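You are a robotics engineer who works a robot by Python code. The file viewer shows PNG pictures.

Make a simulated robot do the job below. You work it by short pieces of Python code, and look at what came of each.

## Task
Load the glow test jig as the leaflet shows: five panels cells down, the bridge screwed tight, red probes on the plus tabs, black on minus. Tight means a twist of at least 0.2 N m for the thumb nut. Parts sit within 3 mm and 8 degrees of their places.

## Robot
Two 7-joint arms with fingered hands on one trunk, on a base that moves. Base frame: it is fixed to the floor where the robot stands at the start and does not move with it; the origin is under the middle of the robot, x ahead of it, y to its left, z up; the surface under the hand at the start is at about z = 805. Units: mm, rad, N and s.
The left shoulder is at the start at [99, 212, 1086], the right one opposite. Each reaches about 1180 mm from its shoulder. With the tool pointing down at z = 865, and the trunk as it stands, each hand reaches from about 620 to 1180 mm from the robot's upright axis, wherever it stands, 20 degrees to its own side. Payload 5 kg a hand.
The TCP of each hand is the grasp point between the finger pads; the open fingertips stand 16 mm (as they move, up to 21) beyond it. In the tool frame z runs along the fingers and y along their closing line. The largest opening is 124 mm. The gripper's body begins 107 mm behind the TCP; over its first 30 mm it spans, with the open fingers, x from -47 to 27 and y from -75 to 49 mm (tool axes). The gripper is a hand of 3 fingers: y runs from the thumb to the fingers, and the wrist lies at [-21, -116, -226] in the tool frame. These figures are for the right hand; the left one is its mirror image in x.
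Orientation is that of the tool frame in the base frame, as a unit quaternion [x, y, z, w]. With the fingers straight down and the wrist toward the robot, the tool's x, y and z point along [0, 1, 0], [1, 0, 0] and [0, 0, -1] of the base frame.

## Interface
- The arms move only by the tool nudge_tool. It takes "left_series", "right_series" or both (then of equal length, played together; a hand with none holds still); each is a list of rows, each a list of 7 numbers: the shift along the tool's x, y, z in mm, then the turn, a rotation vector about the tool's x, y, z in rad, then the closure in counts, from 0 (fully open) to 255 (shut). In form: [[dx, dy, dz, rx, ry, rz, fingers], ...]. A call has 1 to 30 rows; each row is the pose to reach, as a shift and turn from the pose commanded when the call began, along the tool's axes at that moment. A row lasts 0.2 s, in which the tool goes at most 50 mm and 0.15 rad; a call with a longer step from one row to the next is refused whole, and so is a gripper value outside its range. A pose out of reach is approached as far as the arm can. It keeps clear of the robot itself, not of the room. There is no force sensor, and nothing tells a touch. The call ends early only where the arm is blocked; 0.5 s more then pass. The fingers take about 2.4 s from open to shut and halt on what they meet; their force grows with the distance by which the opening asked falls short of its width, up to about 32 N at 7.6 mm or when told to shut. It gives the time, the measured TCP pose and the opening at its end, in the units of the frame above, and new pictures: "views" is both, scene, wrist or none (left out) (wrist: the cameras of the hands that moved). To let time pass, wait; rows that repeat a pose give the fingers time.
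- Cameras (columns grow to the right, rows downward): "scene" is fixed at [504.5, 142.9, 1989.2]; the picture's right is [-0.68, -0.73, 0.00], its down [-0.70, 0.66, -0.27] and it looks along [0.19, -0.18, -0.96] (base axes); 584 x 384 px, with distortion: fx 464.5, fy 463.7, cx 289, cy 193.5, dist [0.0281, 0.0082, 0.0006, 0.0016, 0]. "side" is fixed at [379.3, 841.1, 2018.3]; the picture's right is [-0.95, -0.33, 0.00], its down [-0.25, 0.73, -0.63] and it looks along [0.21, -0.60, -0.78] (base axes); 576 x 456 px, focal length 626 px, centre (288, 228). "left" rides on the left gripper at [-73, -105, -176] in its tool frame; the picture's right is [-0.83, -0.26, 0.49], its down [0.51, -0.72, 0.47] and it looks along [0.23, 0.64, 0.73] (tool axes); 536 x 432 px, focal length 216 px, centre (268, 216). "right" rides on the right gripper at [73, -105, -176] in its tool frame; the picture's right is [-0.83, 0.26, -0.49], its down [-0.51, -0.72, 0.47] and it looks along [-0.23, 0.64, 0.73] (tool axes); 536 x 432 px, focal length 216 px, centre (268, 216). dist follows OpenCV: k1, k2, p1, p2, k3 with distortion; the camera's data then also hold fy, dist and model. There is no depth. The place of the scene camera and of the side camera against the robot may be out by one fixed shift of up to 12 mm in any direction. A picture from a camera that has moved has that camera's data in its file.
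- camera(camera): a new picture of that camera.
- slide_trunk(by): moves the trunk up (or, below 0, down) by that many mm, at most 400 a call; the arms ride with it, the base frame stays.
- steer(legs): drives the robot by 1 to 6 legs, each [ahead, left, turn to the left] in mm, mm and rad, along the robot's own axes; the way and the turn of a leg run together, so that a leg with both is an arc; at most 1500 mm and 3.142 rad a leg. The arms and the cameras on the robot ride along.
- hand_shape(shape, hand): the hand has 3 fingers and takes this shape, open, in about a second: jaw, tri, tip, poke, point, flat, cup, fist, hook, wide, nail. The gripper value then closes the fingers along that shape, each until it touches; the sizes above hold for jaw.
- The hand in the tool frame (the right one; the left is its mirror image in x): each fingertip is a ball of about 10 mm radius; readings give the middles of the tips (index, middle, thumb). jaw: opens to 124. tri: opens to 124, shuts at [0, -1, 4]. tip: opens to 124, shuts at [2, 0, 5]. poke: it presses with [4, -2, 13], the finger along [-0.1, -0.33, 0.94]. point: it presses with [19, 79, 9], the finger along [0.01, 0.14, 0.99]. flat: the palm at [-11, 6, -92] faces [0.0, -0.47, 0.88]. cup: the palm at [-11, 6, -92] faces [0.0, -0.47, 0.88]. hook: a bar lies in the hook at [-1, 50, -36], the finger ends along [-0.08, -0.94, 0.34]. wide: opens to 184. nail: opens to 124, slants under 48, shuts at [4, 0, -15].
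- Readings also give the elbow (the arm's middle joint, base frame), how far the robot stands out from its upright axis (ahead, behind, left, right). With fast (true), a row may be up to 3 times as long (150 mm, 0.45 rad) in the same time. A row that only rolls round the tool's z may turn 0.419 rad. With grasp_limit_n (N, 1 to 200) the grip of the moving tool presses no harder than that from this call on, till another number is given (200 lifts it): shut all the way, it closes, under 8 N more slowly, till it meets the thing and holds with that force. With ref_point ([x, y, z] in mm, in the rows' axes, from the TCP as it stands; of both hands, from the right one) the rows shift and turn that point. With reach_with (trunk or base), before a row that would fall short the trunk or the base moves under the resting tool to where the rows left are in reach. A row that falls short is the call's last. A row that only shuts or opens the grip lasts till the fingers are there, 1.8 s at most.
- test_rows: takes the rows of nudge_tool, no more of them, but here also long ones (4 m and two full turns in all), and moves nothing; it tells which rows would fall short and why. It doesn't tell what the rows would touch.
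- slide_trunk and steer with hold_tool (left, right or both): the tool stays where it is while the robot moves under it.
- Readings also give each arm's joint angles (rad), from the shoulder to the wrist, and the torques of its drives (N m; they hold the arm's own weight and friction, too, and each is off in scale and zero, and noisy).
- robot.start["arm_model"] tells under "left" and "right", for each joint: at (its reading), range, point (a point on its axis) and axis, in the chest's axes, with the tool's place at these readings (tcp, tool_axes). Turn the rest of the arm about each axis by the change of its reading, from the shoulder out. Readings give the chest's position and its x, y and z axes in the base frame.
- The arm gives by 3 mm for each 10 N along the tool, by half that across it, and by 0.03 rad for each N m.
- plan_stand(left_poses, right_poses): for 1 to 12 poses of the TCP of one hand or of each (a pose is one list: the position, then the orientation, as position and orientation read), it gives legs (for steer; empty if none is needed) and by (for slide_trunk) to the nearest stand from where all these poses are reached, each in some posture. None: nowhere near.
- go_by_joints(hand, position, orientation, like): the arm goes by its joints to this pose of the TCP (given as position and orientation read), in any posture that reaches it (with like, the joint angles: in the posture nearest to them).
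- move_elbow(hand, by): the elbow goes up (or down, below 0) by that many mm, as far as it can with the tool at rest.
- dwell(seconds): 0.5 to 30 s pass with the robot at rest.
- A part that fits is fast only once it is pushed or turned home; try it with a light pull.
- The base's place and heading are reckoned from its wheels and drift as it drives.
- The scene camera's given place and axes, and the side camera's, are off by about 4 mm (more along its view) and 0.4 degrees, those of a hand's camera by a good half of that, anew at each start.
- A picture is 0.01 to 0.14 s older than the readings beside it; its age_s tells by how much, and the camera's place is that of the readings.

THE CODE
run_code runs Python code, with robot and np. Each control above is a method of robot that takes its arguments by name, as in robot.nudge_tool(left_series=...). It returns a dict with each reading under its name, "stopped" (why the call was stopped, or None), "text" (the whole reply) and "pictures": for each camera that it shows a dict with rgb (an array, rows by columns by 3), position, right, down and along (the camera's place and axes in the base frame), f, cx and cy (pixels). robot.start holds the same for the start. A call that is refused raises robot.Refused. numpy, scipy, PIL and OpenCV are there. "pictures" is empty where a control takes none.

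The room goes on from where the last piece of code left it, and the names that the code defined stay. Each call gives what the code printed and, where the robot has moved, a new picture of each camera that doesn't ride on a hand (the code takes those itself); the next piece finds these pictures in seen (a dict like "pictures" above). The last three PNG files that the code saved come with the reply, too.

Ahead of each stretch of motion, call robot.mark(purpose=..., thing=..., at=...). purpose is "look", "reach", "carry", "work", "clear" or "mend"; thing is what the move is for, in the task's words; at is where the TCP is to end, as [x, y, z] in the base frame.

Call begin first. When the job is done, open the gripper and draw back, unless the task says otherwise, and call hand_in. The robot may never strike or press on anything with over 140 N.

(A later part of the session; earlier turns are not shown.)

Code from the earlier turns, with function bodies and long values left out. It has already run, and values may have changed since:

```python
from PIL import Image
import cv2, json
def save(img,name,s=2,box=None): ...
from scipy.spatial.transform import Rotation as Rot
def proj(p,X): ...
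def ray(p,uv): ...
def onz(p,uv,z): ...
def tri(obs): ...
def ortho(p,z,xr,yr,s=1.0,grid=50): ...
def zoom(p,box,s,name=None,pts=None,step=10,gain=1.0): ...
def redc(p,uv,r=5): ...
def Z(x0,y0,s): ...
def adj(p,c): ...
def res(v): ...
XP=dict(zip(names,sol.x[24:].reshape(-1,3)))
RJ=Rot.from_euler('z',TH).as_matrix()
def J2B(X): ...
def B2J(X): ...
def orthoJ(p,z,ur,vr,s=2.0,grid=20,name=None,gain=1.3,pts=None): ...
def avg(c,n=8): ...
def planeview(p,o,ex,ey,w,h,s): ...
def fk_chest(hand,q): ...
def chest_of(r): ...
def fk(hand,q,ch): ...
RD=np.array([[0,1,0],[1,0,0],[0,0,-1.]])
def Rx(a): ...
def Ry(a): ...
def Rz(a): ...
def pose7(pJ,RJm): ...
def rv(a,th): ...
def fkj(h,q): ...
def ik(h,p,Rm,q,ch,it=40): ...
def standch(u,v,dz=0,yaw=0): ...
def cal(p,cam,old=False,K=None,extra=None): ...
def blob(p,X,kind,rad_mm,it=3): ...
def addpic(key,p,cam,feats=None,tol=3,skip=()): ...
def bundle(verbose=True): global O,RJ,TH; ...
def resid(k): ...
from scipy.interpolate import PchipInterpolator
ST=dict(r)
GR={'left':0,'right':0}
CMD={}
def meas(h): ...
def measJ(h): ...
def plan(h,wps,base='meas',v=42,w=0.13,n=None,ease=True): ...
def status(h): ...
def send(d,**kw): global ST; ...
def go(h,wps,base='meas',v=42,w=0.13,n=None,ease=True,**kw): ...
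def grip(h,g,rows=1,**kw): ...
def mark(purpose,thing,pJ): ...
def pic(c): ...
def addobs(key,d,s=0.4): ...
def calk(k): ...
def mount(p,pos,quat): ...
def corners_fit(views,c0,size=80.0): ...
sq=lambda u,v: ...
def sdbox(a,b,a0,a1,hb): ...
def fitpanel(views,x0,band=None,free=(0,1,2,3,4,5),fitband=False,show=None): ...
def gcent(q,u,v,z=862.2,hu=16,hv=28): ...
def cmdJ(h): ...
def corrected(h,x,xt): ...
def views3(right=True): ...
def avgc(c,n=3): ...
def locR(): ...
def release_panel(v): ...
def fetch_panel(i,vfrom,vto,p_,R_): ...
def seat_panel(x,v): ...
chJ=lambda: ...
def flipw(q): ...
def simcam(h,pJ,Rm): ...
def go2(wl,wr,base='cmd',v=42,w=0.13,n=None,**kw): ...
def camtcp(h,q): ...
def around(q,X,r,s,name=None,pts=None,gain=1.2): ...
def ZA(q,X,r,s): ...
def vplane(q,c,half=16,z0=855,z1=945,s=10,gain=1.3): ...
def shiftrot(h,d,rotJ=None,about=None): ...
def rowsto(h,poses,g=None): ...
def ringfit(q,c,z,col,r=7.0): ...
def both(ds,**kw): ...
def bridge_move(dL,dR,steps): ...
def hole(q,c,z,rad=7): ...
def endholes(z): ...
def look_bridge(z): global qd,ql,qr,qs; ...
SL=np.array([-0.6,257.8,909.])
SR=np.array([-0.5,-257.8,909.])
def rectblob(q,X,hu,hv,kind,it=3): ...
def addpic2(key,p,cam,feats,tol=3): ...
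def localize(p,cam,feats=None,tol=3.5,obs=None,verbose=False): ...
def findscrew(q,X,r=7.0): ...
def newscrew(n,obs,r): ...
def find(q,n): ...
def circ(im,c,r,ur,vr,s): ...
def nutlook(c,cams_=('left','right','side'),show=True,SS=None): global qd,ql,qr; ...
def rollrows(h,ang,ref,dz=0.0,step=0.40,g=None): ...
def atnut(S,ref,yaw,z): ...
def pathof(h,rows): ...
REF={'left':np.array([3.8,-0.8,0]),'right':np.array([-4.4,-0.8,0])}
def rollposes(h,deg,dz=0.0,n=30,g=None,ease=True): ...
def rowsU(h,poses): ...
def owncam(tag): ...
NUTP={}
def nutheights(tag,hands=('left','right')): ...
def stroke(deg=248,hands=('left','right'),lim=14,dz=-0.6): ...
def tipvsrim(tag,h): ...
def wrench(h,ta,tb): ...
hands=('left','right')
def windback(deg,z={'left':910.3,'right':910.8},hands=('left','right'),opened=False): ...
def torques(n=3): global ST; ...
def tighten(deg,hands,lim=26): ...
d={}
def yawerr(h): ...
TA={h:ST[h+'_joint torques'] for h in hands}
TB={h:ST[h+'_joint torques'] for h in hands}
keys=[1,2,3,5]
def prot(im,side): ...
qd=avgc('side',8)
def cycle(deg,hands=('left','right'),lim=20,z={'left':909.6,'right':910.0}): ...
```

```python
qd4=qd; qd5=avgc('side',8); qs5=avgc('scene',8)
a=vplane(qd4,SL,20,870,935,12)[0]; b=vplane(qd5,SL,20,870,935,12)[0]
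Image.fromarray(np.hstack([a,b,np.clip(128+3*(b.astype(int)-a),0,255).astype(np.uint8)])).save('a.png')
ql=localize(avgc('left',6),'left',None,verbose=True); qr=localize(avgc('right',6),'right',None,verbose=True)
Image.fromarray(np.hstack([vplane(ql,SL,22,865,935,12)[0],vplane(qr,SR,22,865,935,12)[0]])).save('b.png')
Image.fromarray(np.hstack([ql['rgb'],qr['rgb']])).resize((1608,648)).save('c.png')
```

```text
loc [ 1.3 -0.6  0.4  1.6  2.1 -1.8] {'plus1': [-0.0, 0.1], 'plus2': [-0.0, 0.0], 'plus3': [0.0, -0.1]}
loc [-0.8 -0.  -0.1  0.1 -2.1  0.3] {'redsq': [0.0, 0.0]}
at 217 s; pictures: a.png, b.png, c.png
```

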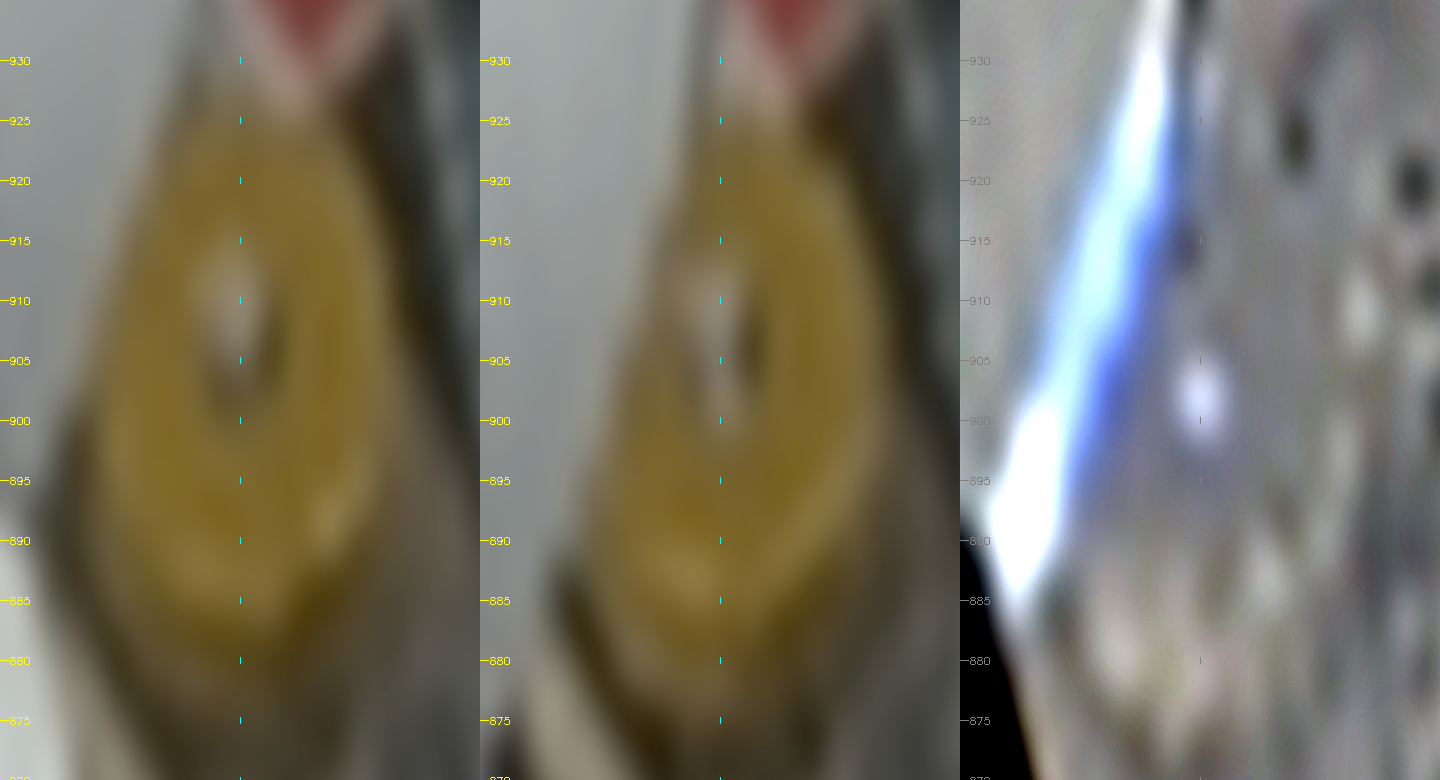

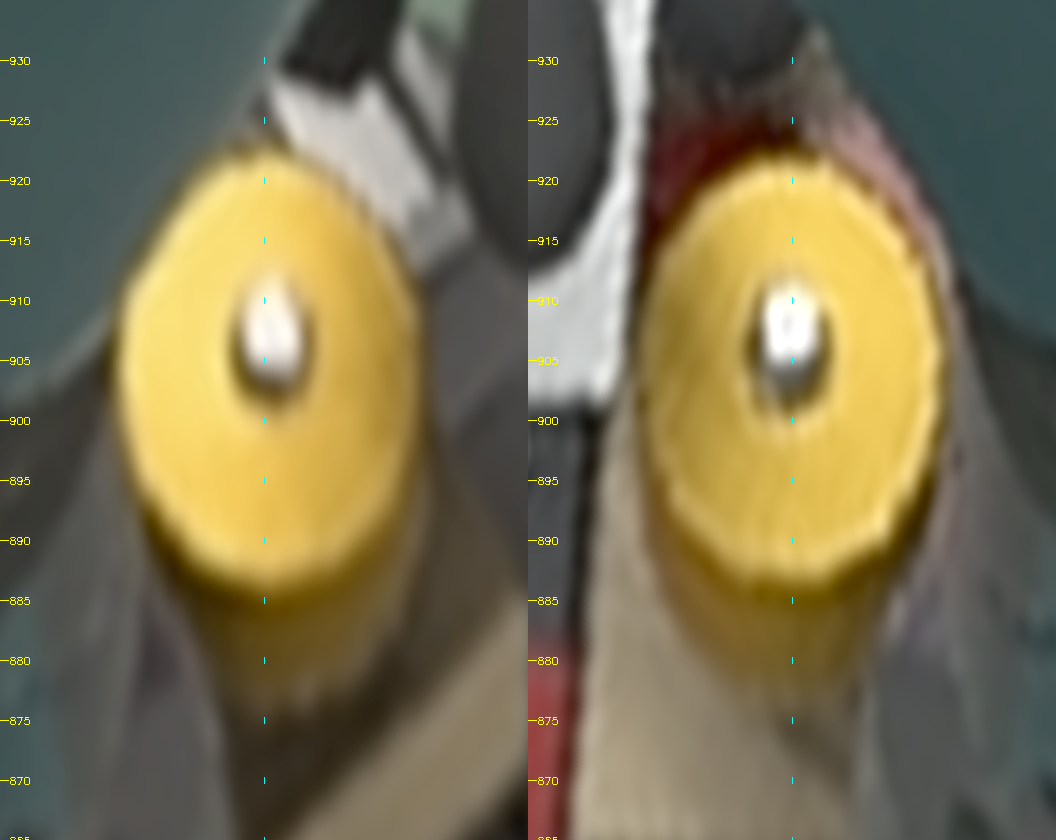

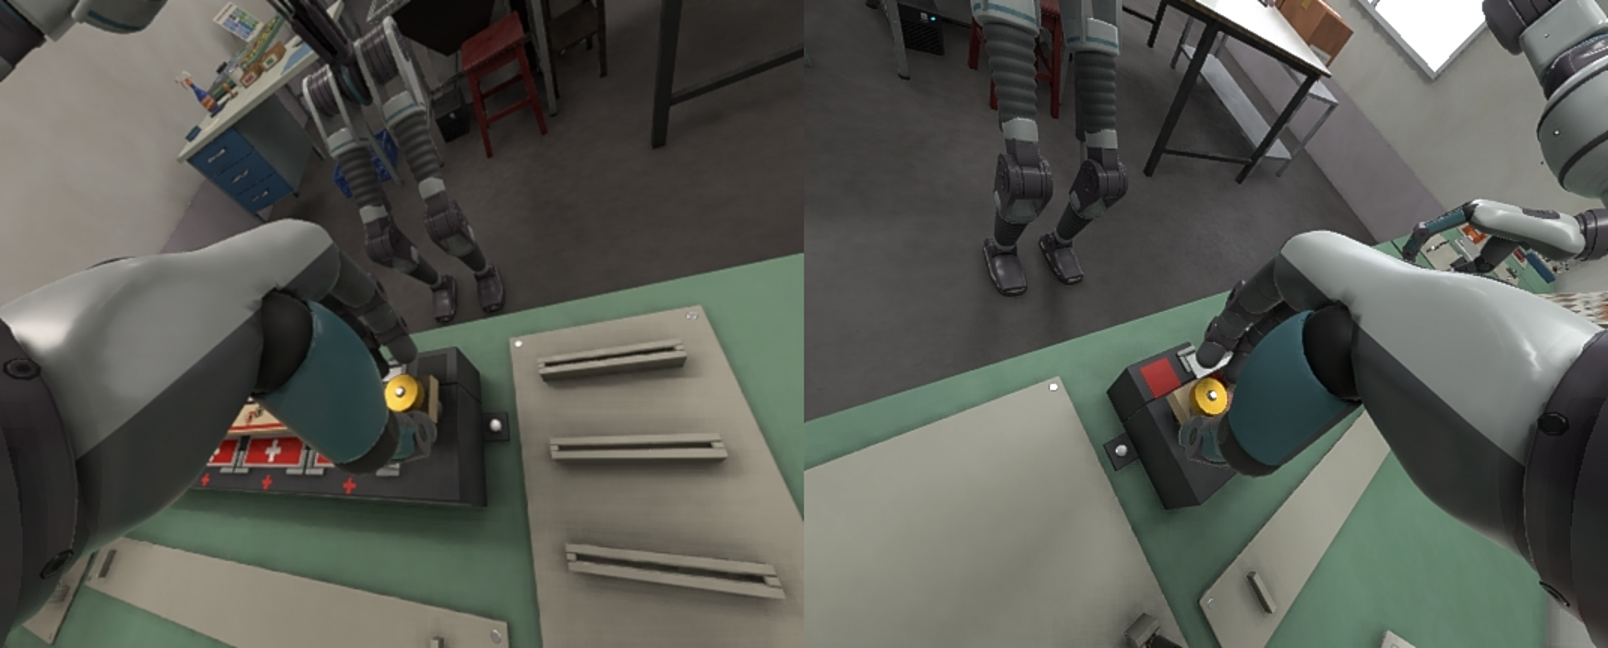

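```python
def protrusion(h,q=None):
    S=SL if h=='left' else SR
    q=q or cal(avgc(h,6),h)
    cj=B2J(q['position']); d=np.array([S[0]-cj[0],S[1]-cj[1],0]); d/=np.linalg.norm(d); ex=np.array([d[1],-d[0],0])
    im=planeview(dict(q,rgb=q['rgb'].astype(np.float32)),J2B(np.array([S[0],S[1],935])-ex*20),RJ@ex,np.array([0,0,-1.]),40,65,10)
    Zg=935-np.arange(im.shape[0])[:,None]/10+0*im[...,0]; Xg=np.arange(im.shape[1])[None]/10-20+0*im[...,0]
    m=(np.abs(Xg)<6)&(np.abs(Zg-908)<8); w=np.clip(im[...,2]-190,0,50)*m; tx,tz=(w*Xg).sum()/w.sum(),(w*Zg).sum()/w.sum()
    y=cv2.GaussianBlur(im[...,1]-0.3*im[...,2],(0,0),2); ed=[]
    for sgn,rng in((-1,(15,25)),(1,(9,19))):
        e=[]
        for dx in np.arange(-3,3.1,0.5):
            col=y[:,int((tx+dx+20)*10)]; g=np.gradient(cv2.GaussianBlur(col[:,None],(0,0),3)[:,0]); zz=Zg[:,0]; mm=(sgn*(zz-tz)>rng[0])&(sgn*(zz-tz)<rng[1])
            e.append(zz[mm][np.argmax(sgn*g[mm])])
        ed.append(np.mean(e))
    return round(tz-(np.mean(ed)+0.95),2),round(ed[1]-ed[0],1)
PR=[(protrusion('left',ql),protrusion('right',qr))]; print(PR)
cycle(180)
PR.append((protrusion('left'),protrusion('right'))); print(PR)
```

```text
[((np.float64(2.24), np.float64(35.1)), (np.float64(2.76), np.float64(34.1)))]
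left t 220.2 J [  1.6 255.5 909.9] err [ 0.  -0.5  0.3] [-0.1   0.05  0.3 ] gap 36.4 q [ 1.9   0.95 -1.67  1.96  0.77 -1.34  1.53] elb [-376.  582. 1207.] tips [[-9.5, 26.6, 4.6], [16.0, 27.2, 5.2], [-0.5, -28.6, 2.8]] 
right t 220.2 J [   2.3 -258.2  908.6] err [-0.3 -1.5 -1.4] [0.15 0.21 0.1 ] gap 36.4 q [ 2.29  0.73 -2.18  1.87 -2.08  1.43 -0.97] elb [-307. -507. 1332.] tips [[7.5, 27.7, 5.0], [-16.0, 27.5, 5.6], [0.4, -27.8, 3.5]] 
left t 223.1 J [  1.6 255.  909.5] err [ 0.1 -1.  -0.1] [0.  0.  0.3] gap 12.5 q [ 1.9   0.95 -1.67  1.96  0.77 -1.34  1.53] elb [-376.  582. 1207.] tips [[-7.4, 14.1, 5.1], [16.2, 14.8, 5.3], [0.4, -20.4, 3.7]] 
right t 223.1 J [   2.7 -257.9  908.5] err [ 0.1 -1.3 -1.5] [0.05 0.16 0.1 ] gap 15.7 q [ 2.29  0.73 -2.18  1.87 -2.08  1.43 -0.97] elb [-307. -507. 1332.] tips [[9.1, 14.2, 4.9], [-16.4, 12.7, 4.9], [-0.5, -22.7, 2.7]] 
left t 228.0 J [ -3.7 260.5 908.1] err [-1.6 -0.3 -1.2] [-0.66 -0.08  0.3 ] gap 12.2 q [ 1.88  0.65 -1.59  1.19  2.03 -1.82 -2.2 ] elb [-281.  476. 1199.] tips [[-7.2, 13.5, 5.0], [16.3, 14.0, 4.5], [-0.9, -20.7, 4.0]] 
right t 228.0 J [  -4.1 -258.3  908.4] err [-1.9 -0.1 -1.3] [ 0.14  0.47 -0.37] gap 13.9 q [ 2.06  0.76 -1.91  1.28 -0.8   1.42  1.29] elb [-302. -515. 1256.] tips [[8.9, 12.3, 5.2], [-16.0, 13.2, 4.3], [0.1, -21.8, 2.9]] 
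yaw lag gripped [0.22, -0.36]
left t 229.9 J [ -3.8 260.4 908. ] err [-1.7 -0.4 -1.3] [-0.15 -0.06  0.3 ] gap 33.9 q [ 1.88  0.65 -1.59  1.19  2.03 -1.82 -2.19] elb [-281.  477. 1199.] tips [[-8.1, 27.8, 4.5], [16.1, 28.3, 5.1], [0.1, -28.6, 4.1]] 
right t 229.9 J [  -2.9 -256.9  909.9] err [-0.7  1.3  0.2] [ 0.3   0.16 -0.01] gap 35.9 q [ 2.06  0.76 -1.91  1.28 -0.8   1.42  1.29] elb [-304. -511. 1258.] tips [[8.9, 27.0, 4.7], [-15.3, 27.1, 4.9], [0.0, -28.1, 4.1]] 
yaw lag open [0.4, -0.26]
left [47.49, -0.12, 15.07, 4.31, 1.86, -0.75, -0.19] [47.86, 2.87, 14.57, 2.34, 0.64, -0.84, -0.06] (array([-2.4, -4.2,  0.5]), array([-0.04,  0.  , -0.06]), 0.12)
right [46.64, -4.64, 23.72, 1.47, 2.17, -0.76, -0.14] [44.82, -0.45, 20.39, 1.43, 1.2, 0.18, 0.0] (array([7.5, 5.3, 1.6]), array([-0.13,  1.15,  0.46]), 0.19)
(array([25.04, 21.23]), array([12.83, 12.42, 12.  ])) (array([21.28, 24.22]), array([12.33, 12.67, 12.08]))
[((np.float64(2.24), np.float64(35.1)), (np.float64(2.76), np.float64(34.1))), ((np.float64(3.25), np.float64(35.1)), (np.float64(3.2), np.float64(33.6)))]
at 230 s; pictures: scene, side, a.png
```

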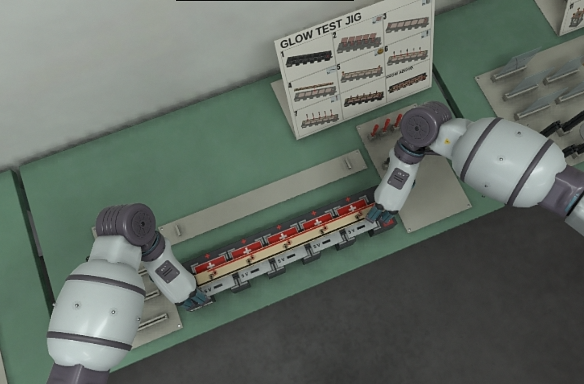

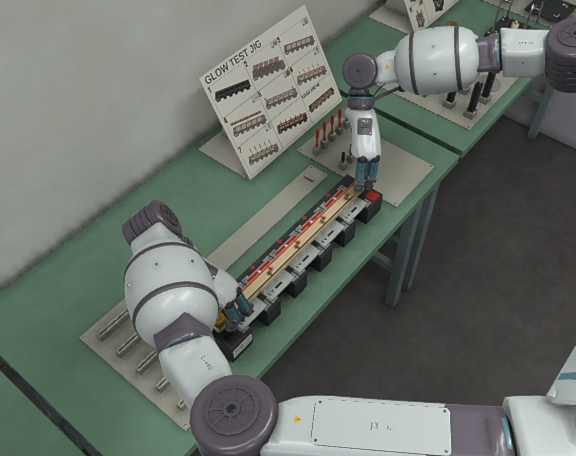

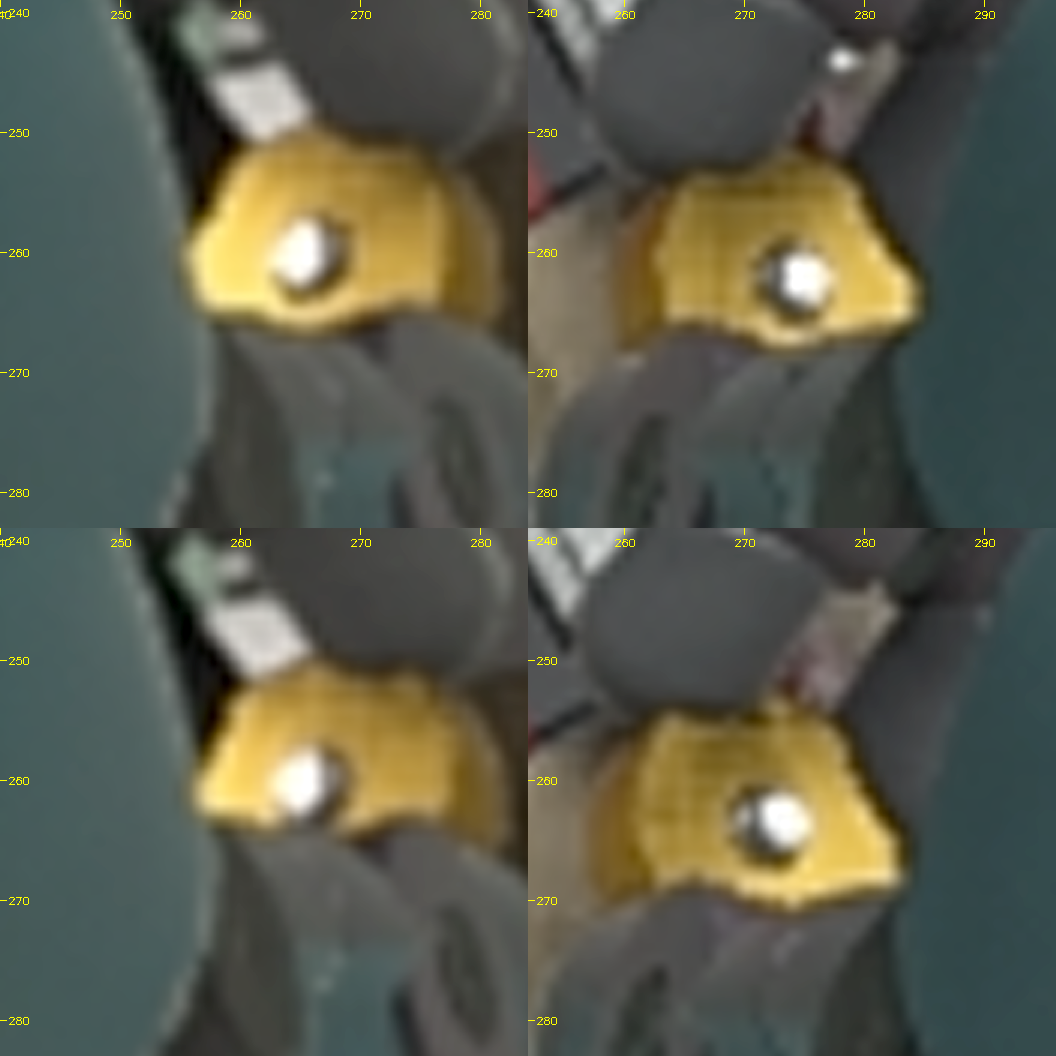

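```python
cycle(200)
PR.append((protrusion('left'),protrusion('right'))); print(np.array(PR)[:,:,0])
```

```text
left t 233.4 J [  0.5 254.8 911. ] err [-1.7 -2.   1.4] [ 0.19 -0.17  0.21] gap 33.9 q [ 1.77  0.87 -1.5   1.91  0.74 -1.64  1.77] elb [-352.  555. 1169.] tips [[-8.1, 27.8, 4.5], [16.1, 28.3, 5.1], [0.1, -28.6, 4.1]] 
right t 233.4 J [   1.6 -257.3  909.5] err [-0.6 -1.4 -0.5] [ 0.07 -0.09  0.03] gap 36.2 q [ 2.29  0.83 -2.17  1.94 -2.23  1.26 -1.25] elb [-335. -543. 1322.] tips [[8.9, 27.0, 4.7], [-15.3, 27.1, 4.9], [0.5, -27.4, 2.6]] 
left t 235.6 J [  2.1 257.3 909.6] err [-0.2  0.5  0. ] [ 0.17 -0.28  0.05] gap 15.7 q [ 1.77  0.87 -1.5   1.91  0.74 -1.64  1.77] elb [-352.  555. 1169.] tips [[-8.7, 14.4, 4.9], [14.7, 13.1, 4.9], [-1.3, -21.6, 2.8]] 
right t 235.6 J [   1.6 -257.1  909.1] err [-0.6 -1.2 -0.9] [ 0.16 -0.02 -0.08] gap 15.4 q [ 2.28  0.83 -2.17  1.94 -2.23  1.26 -1.25] elb [-335. -543. 1322.] tips [[8.8, 14.3, 4.4], [-15.0, 16.0, 5.5], [0.0, -19.8, 3.3]] 
left t 241.1 J [ -2.8 258.5 910.3] err [-0.7 -2.3  1. ] [-0.24 -0.27  0.38] gap 13.9 q [ 1.85  0.66 -1.51  1.2   1.98 -1.86 -2.17] elb [-284.  478. 1181.] tips [[-8.9, 13.4, 5.3], [16.3, 11.5, 4.6], [-3.1, -20.9, 2.9]] 
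right t 241.1 J [  -3.9 -262.   908.7] err [-1.7 -3.7 -1. ] [0.14 0.47 0.33] gap 14.6 q [ 2.05  0.77 -1.87  1.28 -0.82  1.44  1.3 ] elb [-304. -514. 1250.] tips [[8.8, 13.1, 3.8], [-15.6, 15.6, 4.6], [-3.6, -19.7, 2.0]] 
yaw lag gripped [0.33, 0.21]
left t 242.8 J [ -2.8 258.8 910.1] err [-0.7 -2.   0.8] [-0.26 -0.01  0.14] gap 37.1 q [ 1.85  0.66 -1.51  1.2   1.98 -1.86 -2.17] elb [-284.  478. 1181.] tips [[-8.7, 27.8, 4.5], [15.3, 28.0, 4.9], [0.1, -29.1, 3.3]] 
right t 242.8 J [  -2.4 -259.1  908.5] err [-0.3 -0.8 -1.2] [ 0.3   0.16 -0.01] gap 36.2 q [ 2.05  0.77 -1.87  1.29 -0.82  1.44  1.3 ] elb [-304. -517. 1248.] tips [[7.5, 27.4, 4.6], [-14.7, 27.9, 5.6], [0.7, -29.0, 3.5]] 
yaw lag open [0.21, -0.05]
left [47.97, 2.51, 14.63, 4.0, 0.94, -1.1, -0.17] [47.17, 2.8, 14.64, 3.17, 0.63, -0.84, -0.03] (array([-2.5, -0.4,  1.1]), array([-0.06, -0.35, -0.14]), 0.12)
right [45.14, -6.13, 24.85, 3.36, 2.85, -2.15, -0.17] [44.97, 0.03, 20.45, 0.94, 1.21, 0.32, 0.05] (array([ 1.4, 10.3,  0.3]), array([-0.11, -1.05, -0.54]), 0.19)
(array([26.4 , 21.62]), array([12.75, 12.75, 12.58])) (array([23.22, 23.61]), array([12.58, 12.67, 12.08]))
[[2.24 2.76]
 [3.25 3.2 ]
 [4.05 3.56]]
at 243 s; pictures: scene, side, a.png
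```

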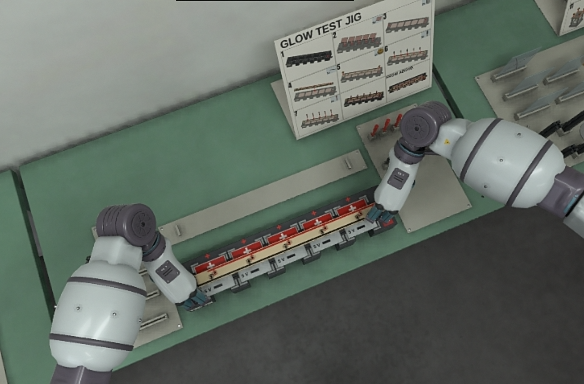

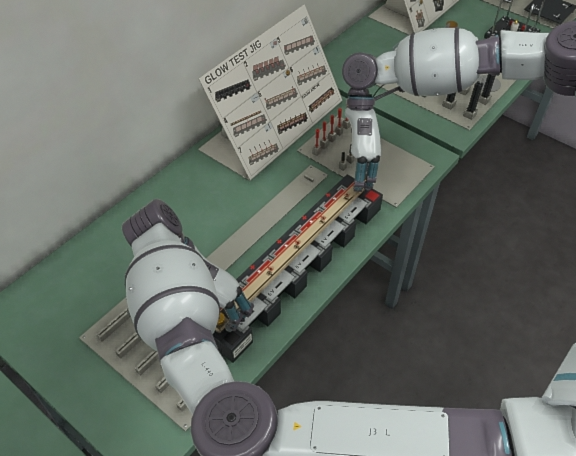

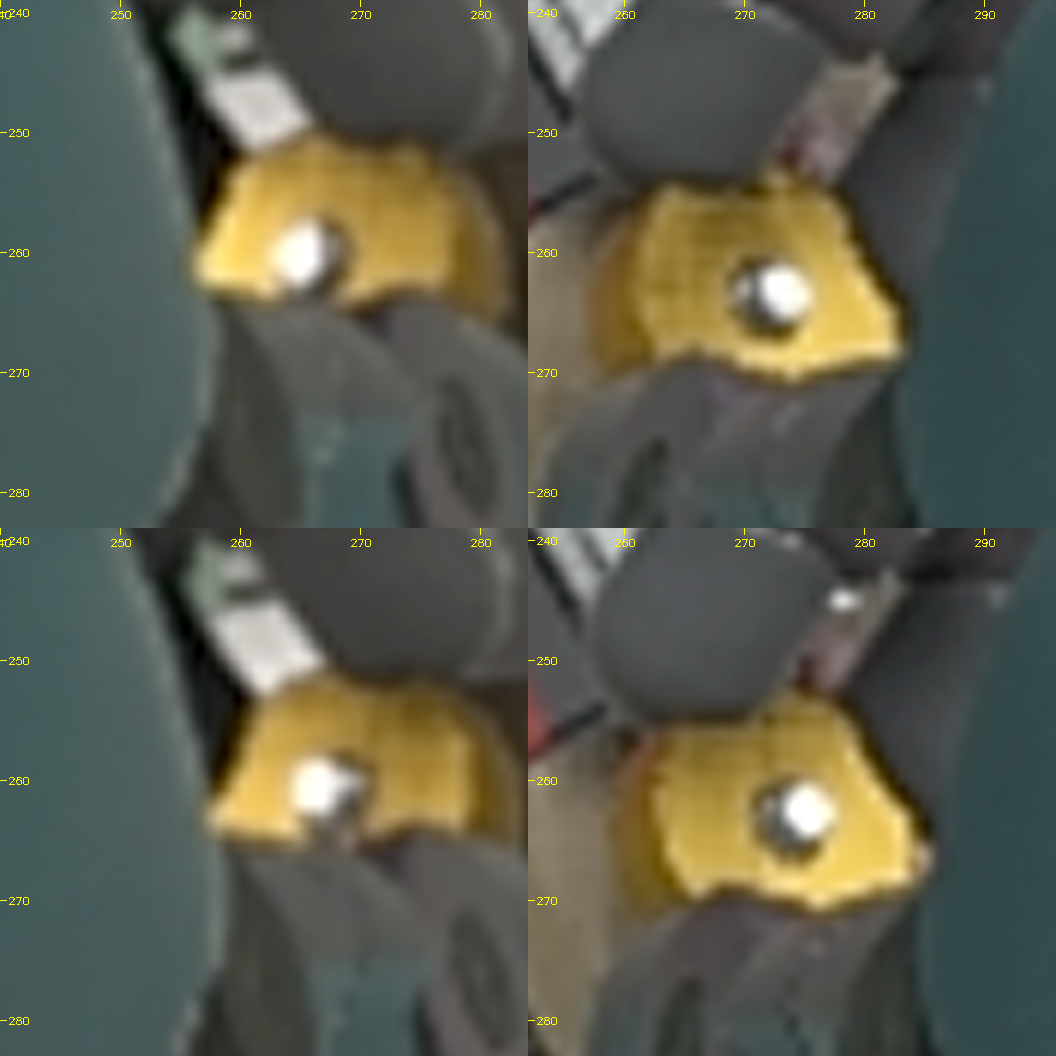

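```python
import inspect
cycle(70,lim=24)
print([protrusion(h) for h in ('left','right')])
```

```text
left t 244.5 J [ -4.1 256.8 909.4] err [-1.  -0.7 -0.2] [0.43 0.2  0.36] gap 37.0 q [ 1.8   0.94 -1.48  1.52  2.01 -1.14 -1.12] elb [-372.  577. 1182.] tips [[-8.7, 27.8, 4.5], [15.3, 28.0, 4.9], [0.1, -29.1, 3.3]] 
right t 244.5 J [  -1.3 -262.1  909.7] err [-1.5 -2.1 -0.3] [ 0.15  0.31 -0.05] gap 35.6 q [ 2.1   0.56 -1.96  1.25 -1.17  1.86  0.35] elb [-252. -434. 1268.] tips [[7.5, 27.4, 4.6], [-14.7, 27.9, 5.6], [0.7, -29.0, 3.5]] 
left t 246.6 J [ -5.9 256.6 909.7] err [-2.7 -0.9  0.1] [0.32 0.18 0.14] gap 13.9 q [ 1.8   0.94 -1.48  1.52  2.02 -1.14 -1.12] elb [-375.  579. 1185.] tips [[-9.0, 11.7, 5.5], [16.1, 15.0, 4.1], [-1.2, -21.2, 3.7]] 
right t 246.6 J [  -1.2 -260.7  908.8] err [-1.4 -0.7 -1.2] [-0.    0.26 -0.21] gap 9.9 q [ 2.1   0.56 -1.96  1.25 -1.17  1.86  0.36] elb [-252. -431. 1265.] tips [[10.6, 12.7, 5.6], [-16.3, 12.9, 3.9], [0.8, -20.1, 4.2]] 
left t 248.9 J [ -6.7 262.4 914.7] err [-4.6  1.6  5.4] [ 0.37 -0.29  0.79] gap 11.2 q [ 1.85  0.66 -1.51  1.2   1.98 -1.86 -2.15] elb [-288.  479. 1185.] tips [[-7.7, 5.1, 3.2], [16.4, 12.6, 4.8], [-2.7, -14.0, 1.1]] 
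right t 248.9 J [ -10.3 -261.2  908.6] err [-8.1 -3.  -1.1] [-0.22  0.4   0.44] gap 7.4 q [ 2.06  0.77 -1.9   1.3  -0.81  1.43  1.3 ] elb [-308. -519. 1255.] tips [[7.4, 5.8, 2.9], [-16.0, 14.8, 4.9], [11.3, -8.4, 1.2]] 
yaw lag gripped [0.86, 0.26]
left t 250.1 J [ -3.1 260.4 909.5] err [-1.  -0.4  0.2] [-0.09 -0.21  0.14] gap 33.3 q [ 1.85  0.66 -1.51  1.2   1.98 -1.86 -2.17] elb [-284.  481. 1184.] tips [[-8.8, 27.5, 5.4], [16.4, 27.8, 5.2], [0.7, -29.3, 3.7]] 
right t 250.1 J [  -2.8 -259.4  909.6] err [-0.7 -1.2 -0.1] [ 0.    0.   -0.01] gap 36.3 q [ 2.06  0.77 -1.9   1.29 -0.81  1.43  1.3 ] elb [-307. -518. 1255.] tips [[9.6, 27.2, 5.5], [-16.2, 27.5, 4.7], [0.4, -28.5, 3.9]] 
yaw lag open [0.06, 0.01]
left [41.65, -2.98, 12.69, 4.81, 1.16, 1.51, -0.77] [47.07, 3.81, 14.85, 3.29, 0.55, -0.73, -0.01] (array([  5.3,  -8.3, -10.3]), array([ 0.02,  0.72, -0.44]), 0.12)
right [50.37, -7.24, 28.13, -1.28, 2.03, -4.74, -0.91] [43.36, -1.09, 20.89, 1.21, 1.18, 0.09, -0.14] (array([15.9,  8.7,  1.9]), array([ 0.22, -0.32, -0.33]), 0.19)
code90:7: RuntimeWarning: invalid value encountered in divide
  w=np.clip(a[...,2]-200,0,None)*m; Y,X=np.mgrid[:528,:528]; c=np.array([(w*X).sum(),(w*Y).sum()])/w.sum()
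(array([nan, nan]), array([6.67, 6.67, 6.67])) (array([nan, nan]), array([6.67, 6.67, 6.67]))
[(np.float64(3.9), np.float64(34.5)), (np.float64(3.47), np.float64(33.9))]
at 250 s; pictures: scene, side, a.png
```

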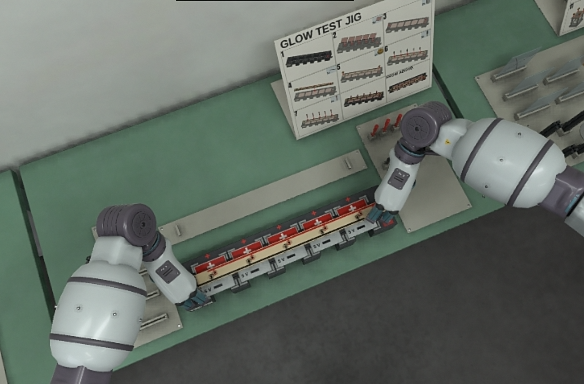

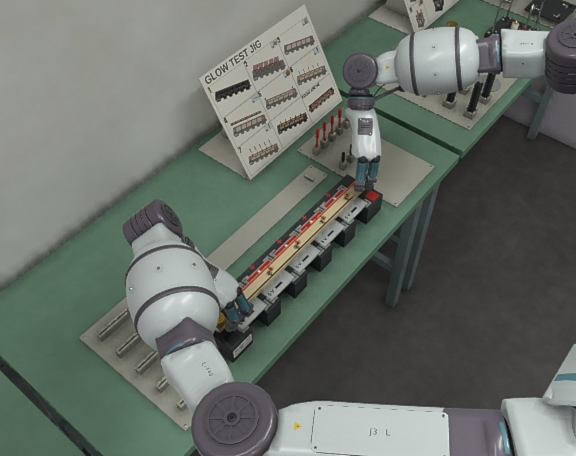

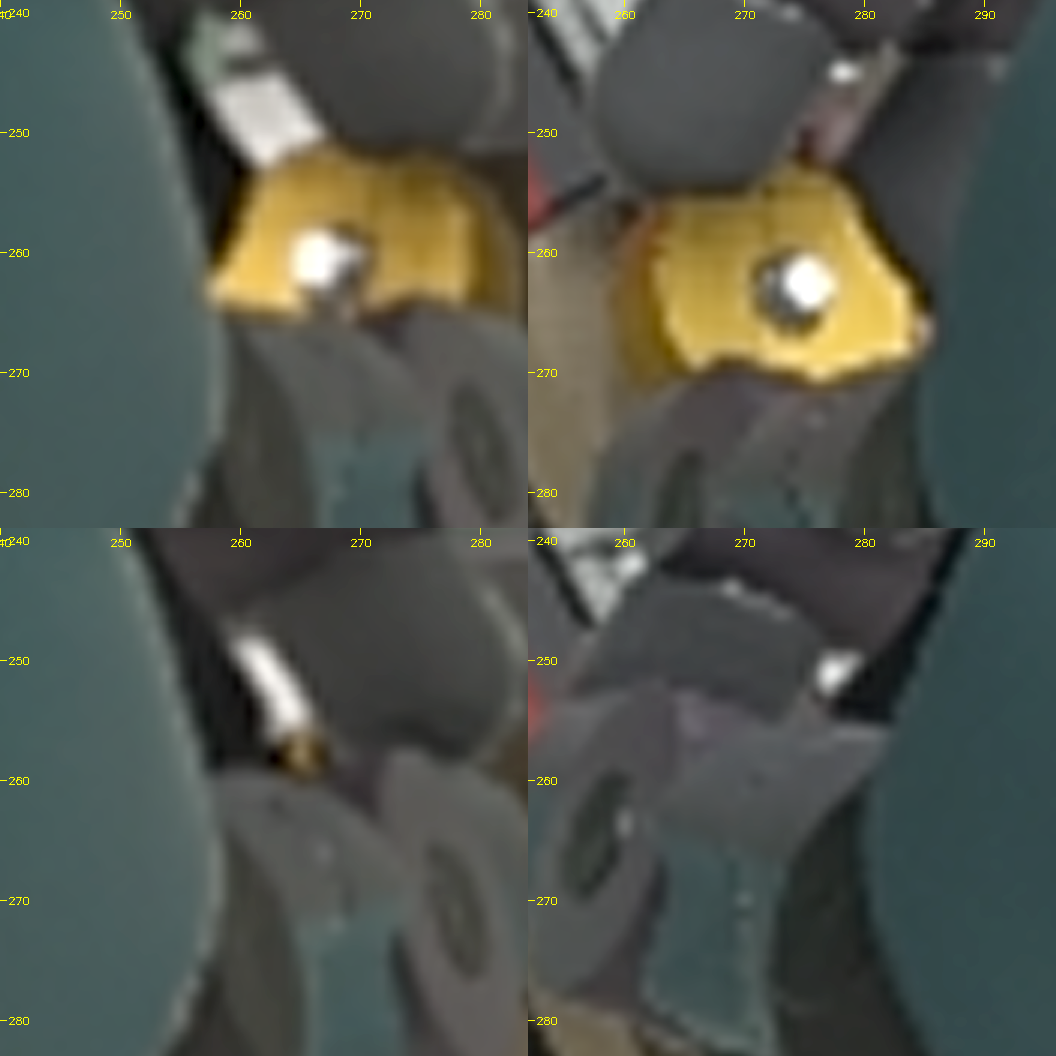

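```python
ims=[]
for h,S in (('left',SL),('right',SR)):
    q=cal(avgc(h,6),h)
    im=around(q,J2B([S[0],S[1],900]),45,6); ims.append(np.array(im))
Image.fromarray(np.hstack(ims)).save('a.png')
Image.fromarray(np.hstack([pic('left')['rgb'],pic('right')['rgb']])).save('b.png')
q=avgc('scene',6); orthoJ(q,891.7,(-60,60),(-310,310),s=2.2,name='c.png')
print({k:np.round(B2J(v),1) for k,v in XP.items() if k[:3] in('blk','red')})
```

```text
{'redsq': array([ -34. , -258.1,  859.5]), 'red1': array([ 196.7, -333.6,  891.2]), 'red2': array([ 201.2, -368.4,  891.2]), 'red3': array([ 201.3, -402.8,  891.2]), 'red4': array([ 201.4, -437.5,  891.2]), 'red5': array([ 196.8, -472.6,  891.2]), 'blk1': array([ 110.5, -333.5,  860.6]), 'blk2': array([ 110.4, -371. ,  860.6]), 'blk3': array([ 110.2, -405.8,  860.6]), 'blk4': array([ 109.8, -440.9,  860.6]), 'blk5': array([ 110.4, -473.4,  860.6])}
at 250 s; pictures: a.png, b.png, c.png
```

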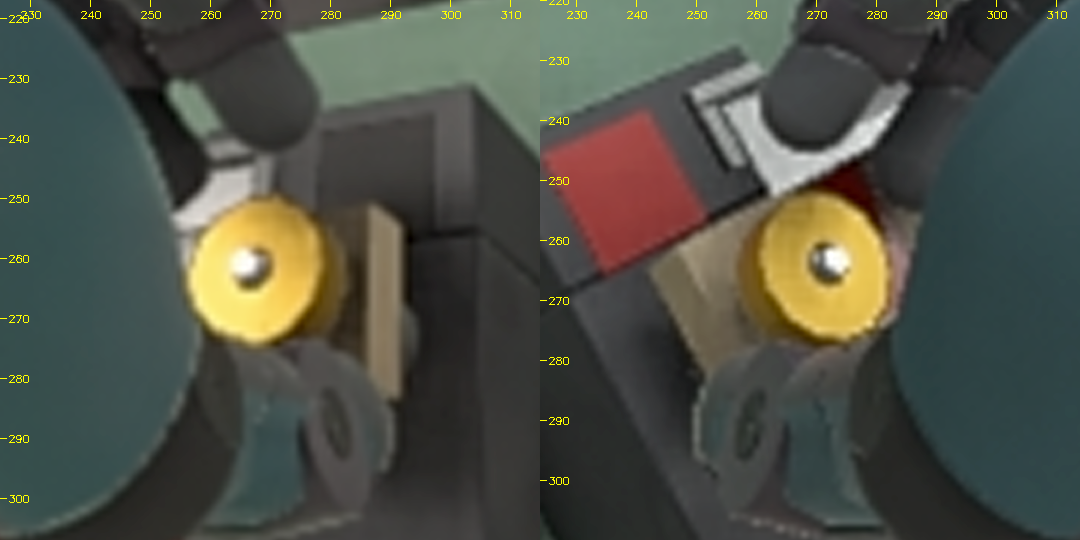

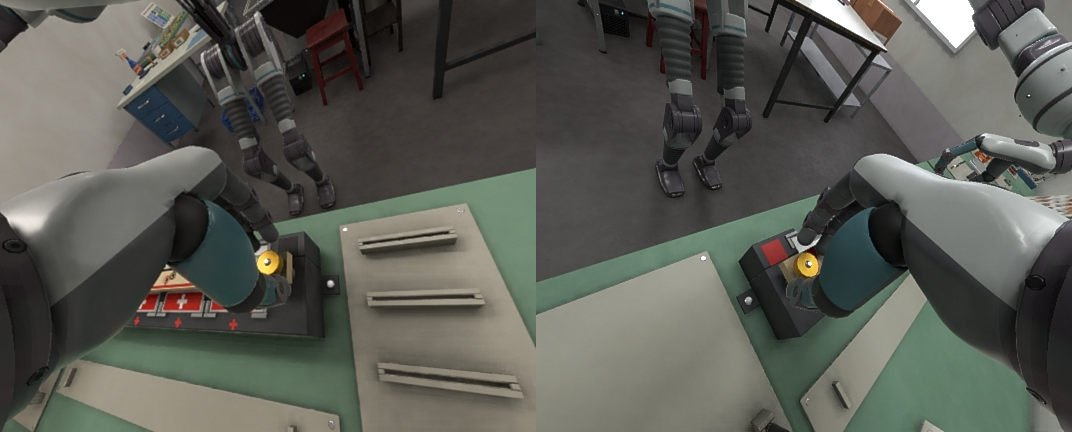

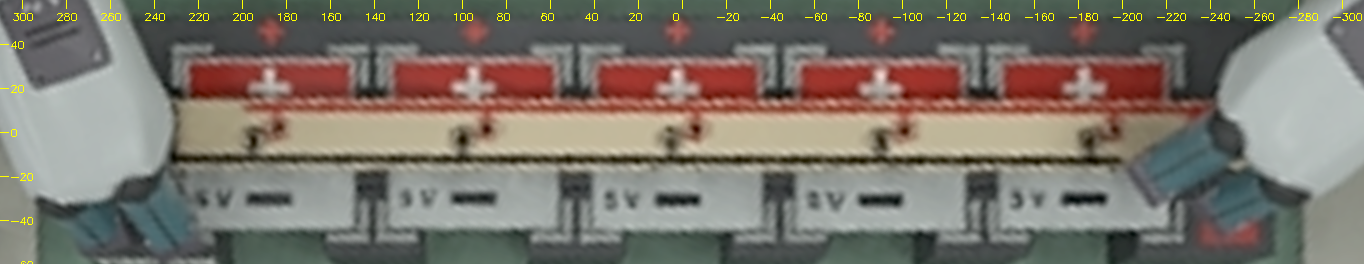

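```python
NV=[190,95,0,-95,-190]
qs={c:avgc(c,10) for c in('scene','side')}
HOLE={}
for k,v in enumerate(NV):
    for nm,d in(('b',(-2.3,5.4)),('r',(2.3,-5.4))):
        res=[ringfit(qs[c],[-0.5+d[0],v+d[1]],891.7,nm) for c in qs]
        print(k,nm,[(np.round(a-[0,v],1).tolist(),round(b,2)) for a,b in res])
poly=np.array([(0,195),(60,175),(140,145),(190,135),(235,150),(265,195),(290,240),(300,300),(250,322),(190,295),(135,340),(70,400),(20,432),(0,432)],np.float32)
best=[]
for yaw in range(-170,-80,5):
  for u in range(190,260,10):
    for v in range(60,300,20):
        q=simcam('left',[u,v,860],Rz(yaw)@RD); ok=True; res=[]
        for nv in NV:
            for z in(892,915):
                X=J2B([0,nv,z]); p=proj(q,X)
                if not(20<p[0]<516 and 15<p[1]<415) or cv2.pointPolygonTest(poly,(float(p[0]),float(p[1])),True)>-3 or (X-q['position'])@q['along']<50: ok=False
            X=J2B([0,nv,892]); d=X-q['position']; e=np.cross(d,[0,0,1]); e/=np.linalg.norm(e)
            res.append(1/np.linalg.norm(proj(q,X+e)-proj(q,X)))
        if ok: best.append((max(res),yaw,u,v,np.round(res,2),np.round(B2J(q['position']))))
best.sort(key=lambda a:a[0])
for b in best[:12]: print(b)
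print([b for b in best if b[3]>=160][:5])
```

```text
0 b [([-4.2, 5.1], np.float64(0.54)), ([-5.2, 4.6], np.float64(0.96))]
0 r [([2.3, -6.2], np.float64(0.22)), ([-0.6, -7.8], np.float64(0.81))]
1 b [([-3.1, 4.8], np.float64(0.2)), ([-2.5, 4.9], np.float64(0.49))]
1 r [([1.5, -5.9], np.float64(0.2)), ([1.5, -5.7], np.float64(0.22))]
2 b [([-4.8, 5.0], np.float64(0.47)), ([-3.4, 5.3], np.float64(0.34))]
2 r [([1.4, -6.1], np.float64(0.26)), ([1.2, -5.5], np.float64(0.28))]
3 b [([-3.5, 4.7], np.float64(0.44)), ([-2.7, 5.1], np.float64(0.4))]
3 r [([1.0, -5.8], np.float64(0.14)), ([0.7, -5.5], np.float64(0.23))]
4 b [([-4.0, 4.9], np.float64(0.32)), ([-3.7, 5.4], np.float64(0.44))]
4 r [([0.8, -7.0], np.float64(0.4)), ([0.8, -6.0], np.float64(0.41))]
(np.float64(1.6367679371534218), -95, 190, 160, array([0.45, 0.76, 1.06, 1.35, 1.64]), array([ 126.,  271., 1036.]))
(np.float64(1.6580960065302768), -95, 210, 180, array([0.48, 0.78, 1.08, 1.37, 1.66]), array([ 146.,  291., 1036.]))
(np.float64(1.6776066870181447), -95, 200, 180, array([0.49, 0.8 , 1.1 , 1.39, 1.68]), array([ 136.,  291., 1036.]))
(np.float64(1.6968892249472536), -95, 190, 180, array([0.51, 0.82, 1.12, 1.41, 1.7 ]), array([ 126.,  291., 1036.]))
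(np.float64(1.7093035415162614), -100, 210, 160, array([0.47, 0.79, 1.1 , 1.41, 1.71]), array([ 156.,  276., 1036.]))
(np.float64(1.7183427021670017), -95, 210, 200, array([0.54, 0.84, 1.14, 1.43, 1.72]), array([ 146.,  311., 1036.]))
(np.float64(1.7253672883670865), -100, 200, 160, array([0.48, 0.8 , 1.12, 1.43, 1.73]), array([ 146.,  276., 1036.]))
(np.float64(1.7377463106774724), -95, 200, 200, array([0.56, 0.86, 1.16, 1.45, 1.74]), array([ 136.,  311., 1036.]))
(np.float64(1.7396688371173887), -100, 230, 180, array([0.5 , 0.82, 1.13, 1.44, 1.74]), array([ 176.,  296., 1036.]))
(np.float64(1.7411482432394034), -100, 190, 160, array([0.5 , 0.82, 1.14, 1.44, 1.74]), array([ 136.,  276., 1036.]))
(np.float64(1.7560894527046518), -100, 220, 180, array([0.52, 0.84, 1.15, 1.45, 1.76]), array([ 166.,  296., 1036.]))
(np.float64(1.7569207126411048), -95, 190, 200, array([0.58, 0.89, 1.18, 1.47, 1.76]), array([ 126.,  311., 1036.]))
[(np.float64(1.6367679371534218), -95, 190, 160, array([0.45, 0.76, 1.06, 1.35, 1.64]), array([ 126.,  271., 1036.])), (np.float64(1.6580960065302768), -95, 210, 180, array([0.48, 0.78, 1.08, 1.37, 1.66]), array([ 146.,  291., 1036.])), (np.float64(1.6776066870181447), -95, 200, 180, array([0.49, 0.8 , 1.1 , 1.39, 1.68]), array([ 136.,  291., 1036.])), (np.float64(1.6968892249472536), -95, 190, 180, array([0.51, 0.82, 1.12, 1.41, 1.7 ]), array([ 126.,  291., 1036.])), (np.float64(1.7093035415162614), -100, 210, 160, array([0.47, 0.79, 1.1 , 1.41, 1.71]), array([ 156.,  276., 1036.]))]
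at 250 s; pictures: none, as the robot has not moved
```

```python
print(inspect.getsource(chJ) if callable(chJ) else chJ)
def yawpath(h,wps,n):
    """wps: (posJ,yaw,pitch,grip,weight); n rows on a flowing path, yaw unwrapped"""
    p0,R0=cmdJ(h); y0=YAW[h]
    P=np.array([np.r_[p0,y0,PIT[h],GR[h]]]+[np.r_[w[0],w[1],w[2],w[3]] for w in wps]); s=np.r_[0,np.cumsum([w[4] for w in wps])]
    f=PchipInterpolator(s,P); wt=np.ones(n); wt[0]=0.7; wt[-1]=0.5; t=np.minimum(np.cumsum(wt)/wt.sum()*s[-1],s[-1])
    return [(x[:3],Rz(x[3])@Ry(-x[4])@RD,int(round(x[5]))) for x in f(t)]
for h in('left','right'):
    Rm=cmdJ(h)[1]; D=Rm@RD.T; print(h,np.round(Rot.from_matrix(D).as_euler('ZYX',degrees=True),2),cmdJ(h)[0])
YAW={'left':-158.,'right':-233.}; PIT={'left':0.,'right':0.}
for (p,yaw,pit) in(((170,210,860),-100,0),((190,210,860),-100,0),((170,200,860),-95,20),((180,180,865),-90,25)):
    ps_=yawpath('left',[((-2,260,955),-158,0,150,1),((80,250,945),-130,pit/2,120,1.5),(p,yaw,pit,100,2)],14)
    r=robot.test_rows(left_series=rowsU('left',ps_)[0]); print(p,yaw,pit,r['text'][:600])
    q=simcam('left',p,Rz(yaw)@Ry(-pit)@RD); print(np.round(B2J(q['position'])),np.round(proj(q,J2B(np.array([[0,v,892] for v in NV])))).tolist())
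```

```text
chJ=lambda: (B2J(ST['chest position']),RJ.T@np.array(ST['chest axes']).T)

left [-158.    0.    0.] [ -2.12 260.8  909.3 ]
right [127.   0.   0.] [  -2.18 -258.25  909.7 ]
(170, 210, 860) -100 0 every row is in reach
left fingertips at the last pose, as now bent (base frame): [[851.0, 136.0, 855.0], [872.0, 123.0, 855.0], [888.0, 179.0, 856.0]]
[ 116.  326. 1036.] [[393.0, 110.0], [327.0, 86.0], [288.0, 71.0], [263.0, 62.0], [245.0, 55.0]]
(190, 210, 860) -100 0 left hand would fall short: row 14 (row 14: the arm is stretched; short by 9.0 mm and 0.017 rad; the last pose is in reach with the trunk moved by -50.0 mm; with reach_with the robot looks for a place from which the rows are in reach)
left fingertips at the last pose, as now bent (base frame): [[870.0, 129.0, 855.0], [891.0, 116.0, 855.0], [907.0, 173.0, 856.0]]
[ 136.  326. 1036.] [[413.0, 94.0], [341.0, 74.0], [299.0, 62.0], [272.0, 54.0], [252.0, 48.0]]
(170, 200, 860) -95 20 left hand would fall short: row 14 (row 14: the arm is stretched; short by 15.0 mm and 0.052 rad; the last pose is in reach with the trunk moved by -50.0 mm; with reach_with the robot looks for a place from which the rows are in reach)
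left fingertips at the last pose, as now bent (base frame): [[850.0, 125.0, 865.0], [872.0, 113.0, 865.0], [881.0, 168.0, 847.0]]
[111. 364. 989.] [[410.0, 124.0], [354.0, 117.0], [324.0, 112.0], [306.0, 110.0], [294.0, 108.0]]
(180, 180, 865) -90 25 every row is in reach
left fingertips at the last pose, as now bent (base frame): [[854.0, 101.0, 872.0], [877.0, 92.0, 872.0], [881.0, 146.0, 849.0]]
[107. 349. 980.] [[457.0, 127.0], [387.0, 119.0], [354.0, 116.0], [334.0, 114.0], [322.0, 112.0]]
at 250 s; pictures: scene, side
```

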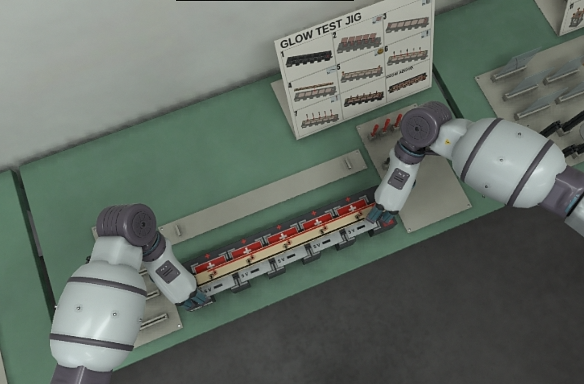

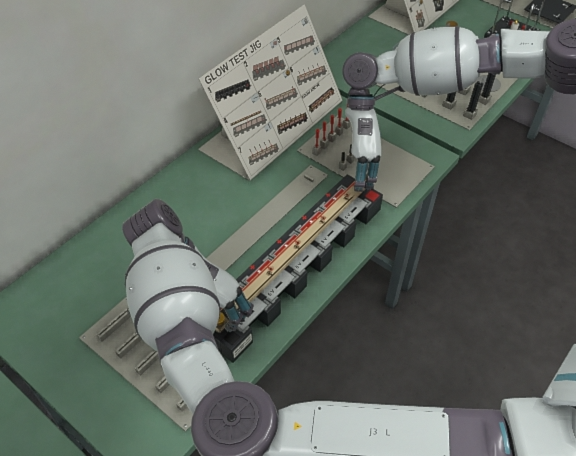

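```python
PB={k:B2J(XP['blk%d'%k])[:2] for k in range(1,6)}; PRD={k:B2J(XP['red%d'%k])[:2] for k in range(1,6)}
YP=-15.
OFF=np.array([2.,0,0])
tgt=np.r_[PB[1],945]-Rz(YP)@RD@OFF
LOBS=(165,200,862)
pl=yawpath('left',[((-2,260.5,950),-158,0,170,3),((75,245,945),-130,4,150,5),((150,208,905),-100,9,150,5),(LOBS,-95,10,150,4)],19)
pr=yawpath('right',[((-2,-258.3,950),-229,0,170,3),((25,-277,957),-135,0,140,6),(tgt,YP,0,100,8)],19)
d={'left':rowsU('left',pl),'right':rowsU('right',pr)}
r=robot.test_rows(left_series=d['left'][0],right_series=d['right'][0]); print(r['text'][:800])
print(np.round([np.r_[a,Rot.from_matrix(b@RD.T).as_euler('ZYX',degrees=True)[0],c] for a,b,c in pr],1))
if r['text'].startswith('every row'):
    mark('reach','black probe',tgt)
    send(d,fast=True); YAW={'left':-95.,'right':YP}; PIT['left']=10.
    r=robot.hand_shape(shape='tip',hand='right'); ST=dict(r); GR['right']=0; status('right')
    Image.fromarray(np.hstack([pic('left')['rgb'],pic('right')['rgb']])).save('b.png')
```

```text
every row is in reach
left fingertips at the last pose, as now bent (base frame): [[845.0, 126.0, 862.0], [867.0, 115.0, 862.0], [877.0, 172.0, 853.0]]
right fingertips at the last pose, as now bent (base frame): [[656.0, -345.0, 939.0], [642.0, -366.0, 939.0], [605.0, -320.0, 940.0]]
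[[  -2.2 -258.3  921.4  127.2  180. ]
 [  -2.1 -258.3  936.8  128.3  176. ]
 [  -2.  -258.3  947.6  130.   172. ]
 [  -1.7 -258.5  951.   132.9  168. ]
 [   0.2 -259.8  952.9  141.8  164. ]
 [   3.7 -262.2  954.4  155.9  159. ]
 [   8.3 -265.4  955.6  173.2  154. ]
 [  13.7 -269.2  956.4 -168.1  149. ]
 [  19.5 -273.2  956.9 -149.9  144. ]
 [  25.4 -277.3  957.  -134.1  140. ]
 [  31.8 -281.7  956.8 -119.8  135. ]
 [  39.3 -286.9  956.3 -105.6  130. ]
 [  47.9 -292.8  955.5  -91.4  126. ]
 [  57.4 -299.3  954.3  -77.3  121. ]
 [  67.7 -306.5  952.8  -63.3  116. ]
 [  78.9 -314.1  951.   -49.4  112. ]
 [  90.8 -322.3  948.9  -35.6  107. ]
 [ 103.4 -331.   946.4  -21.8  102. ]
 [ 109.9 -335.5  945.   -15.   100. ]]
left t 254.6 J [162.9 200.8 862.2] err [-2.1  0.8  0.2] [-0.01  0.12  0.01] gap 48.9 q [ 1.78  0.4  -1.4   0.54  2.22 -1.44 -1.66] elb [-237.  369. 1142.] tips [[-8.9, 34.7, 4.4], [16.4, 35.0, 5.2], [1.2, -35.2, 4.8]] 
right t 254.6 J [ 109.9 -335.9  944.3] err [-0.1 -0.4 -0.7] [-0.08 -0.08 -0.04] gap 74.1 q [ 2.3   0.89 -2.12  1.64 -2.08  0.92 -1.87] elb [-353. -561. 1314.] tips [[8.5, 47.4, 4.8], [-16.3, 46.7, 4.3], [0.6, -48.6, 3.9]] 
right t 255.5 J [ 109.7 -335.9  944.5] err [-0.3 -0.4 -0.5] [-0.08 -0.08 -0.04] gap 123.1 q [ 2.3   0.89 -2.12  1.64 -2.08  0.92 -1.87] elb [-353. -561. 1314.] tips [[0.2, 69.4, 3.2], [-12.9, -3.8, -50.8], [0.0, -71.9, 1.8]]
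at 256 s; pictures: scene, side, b.png
```

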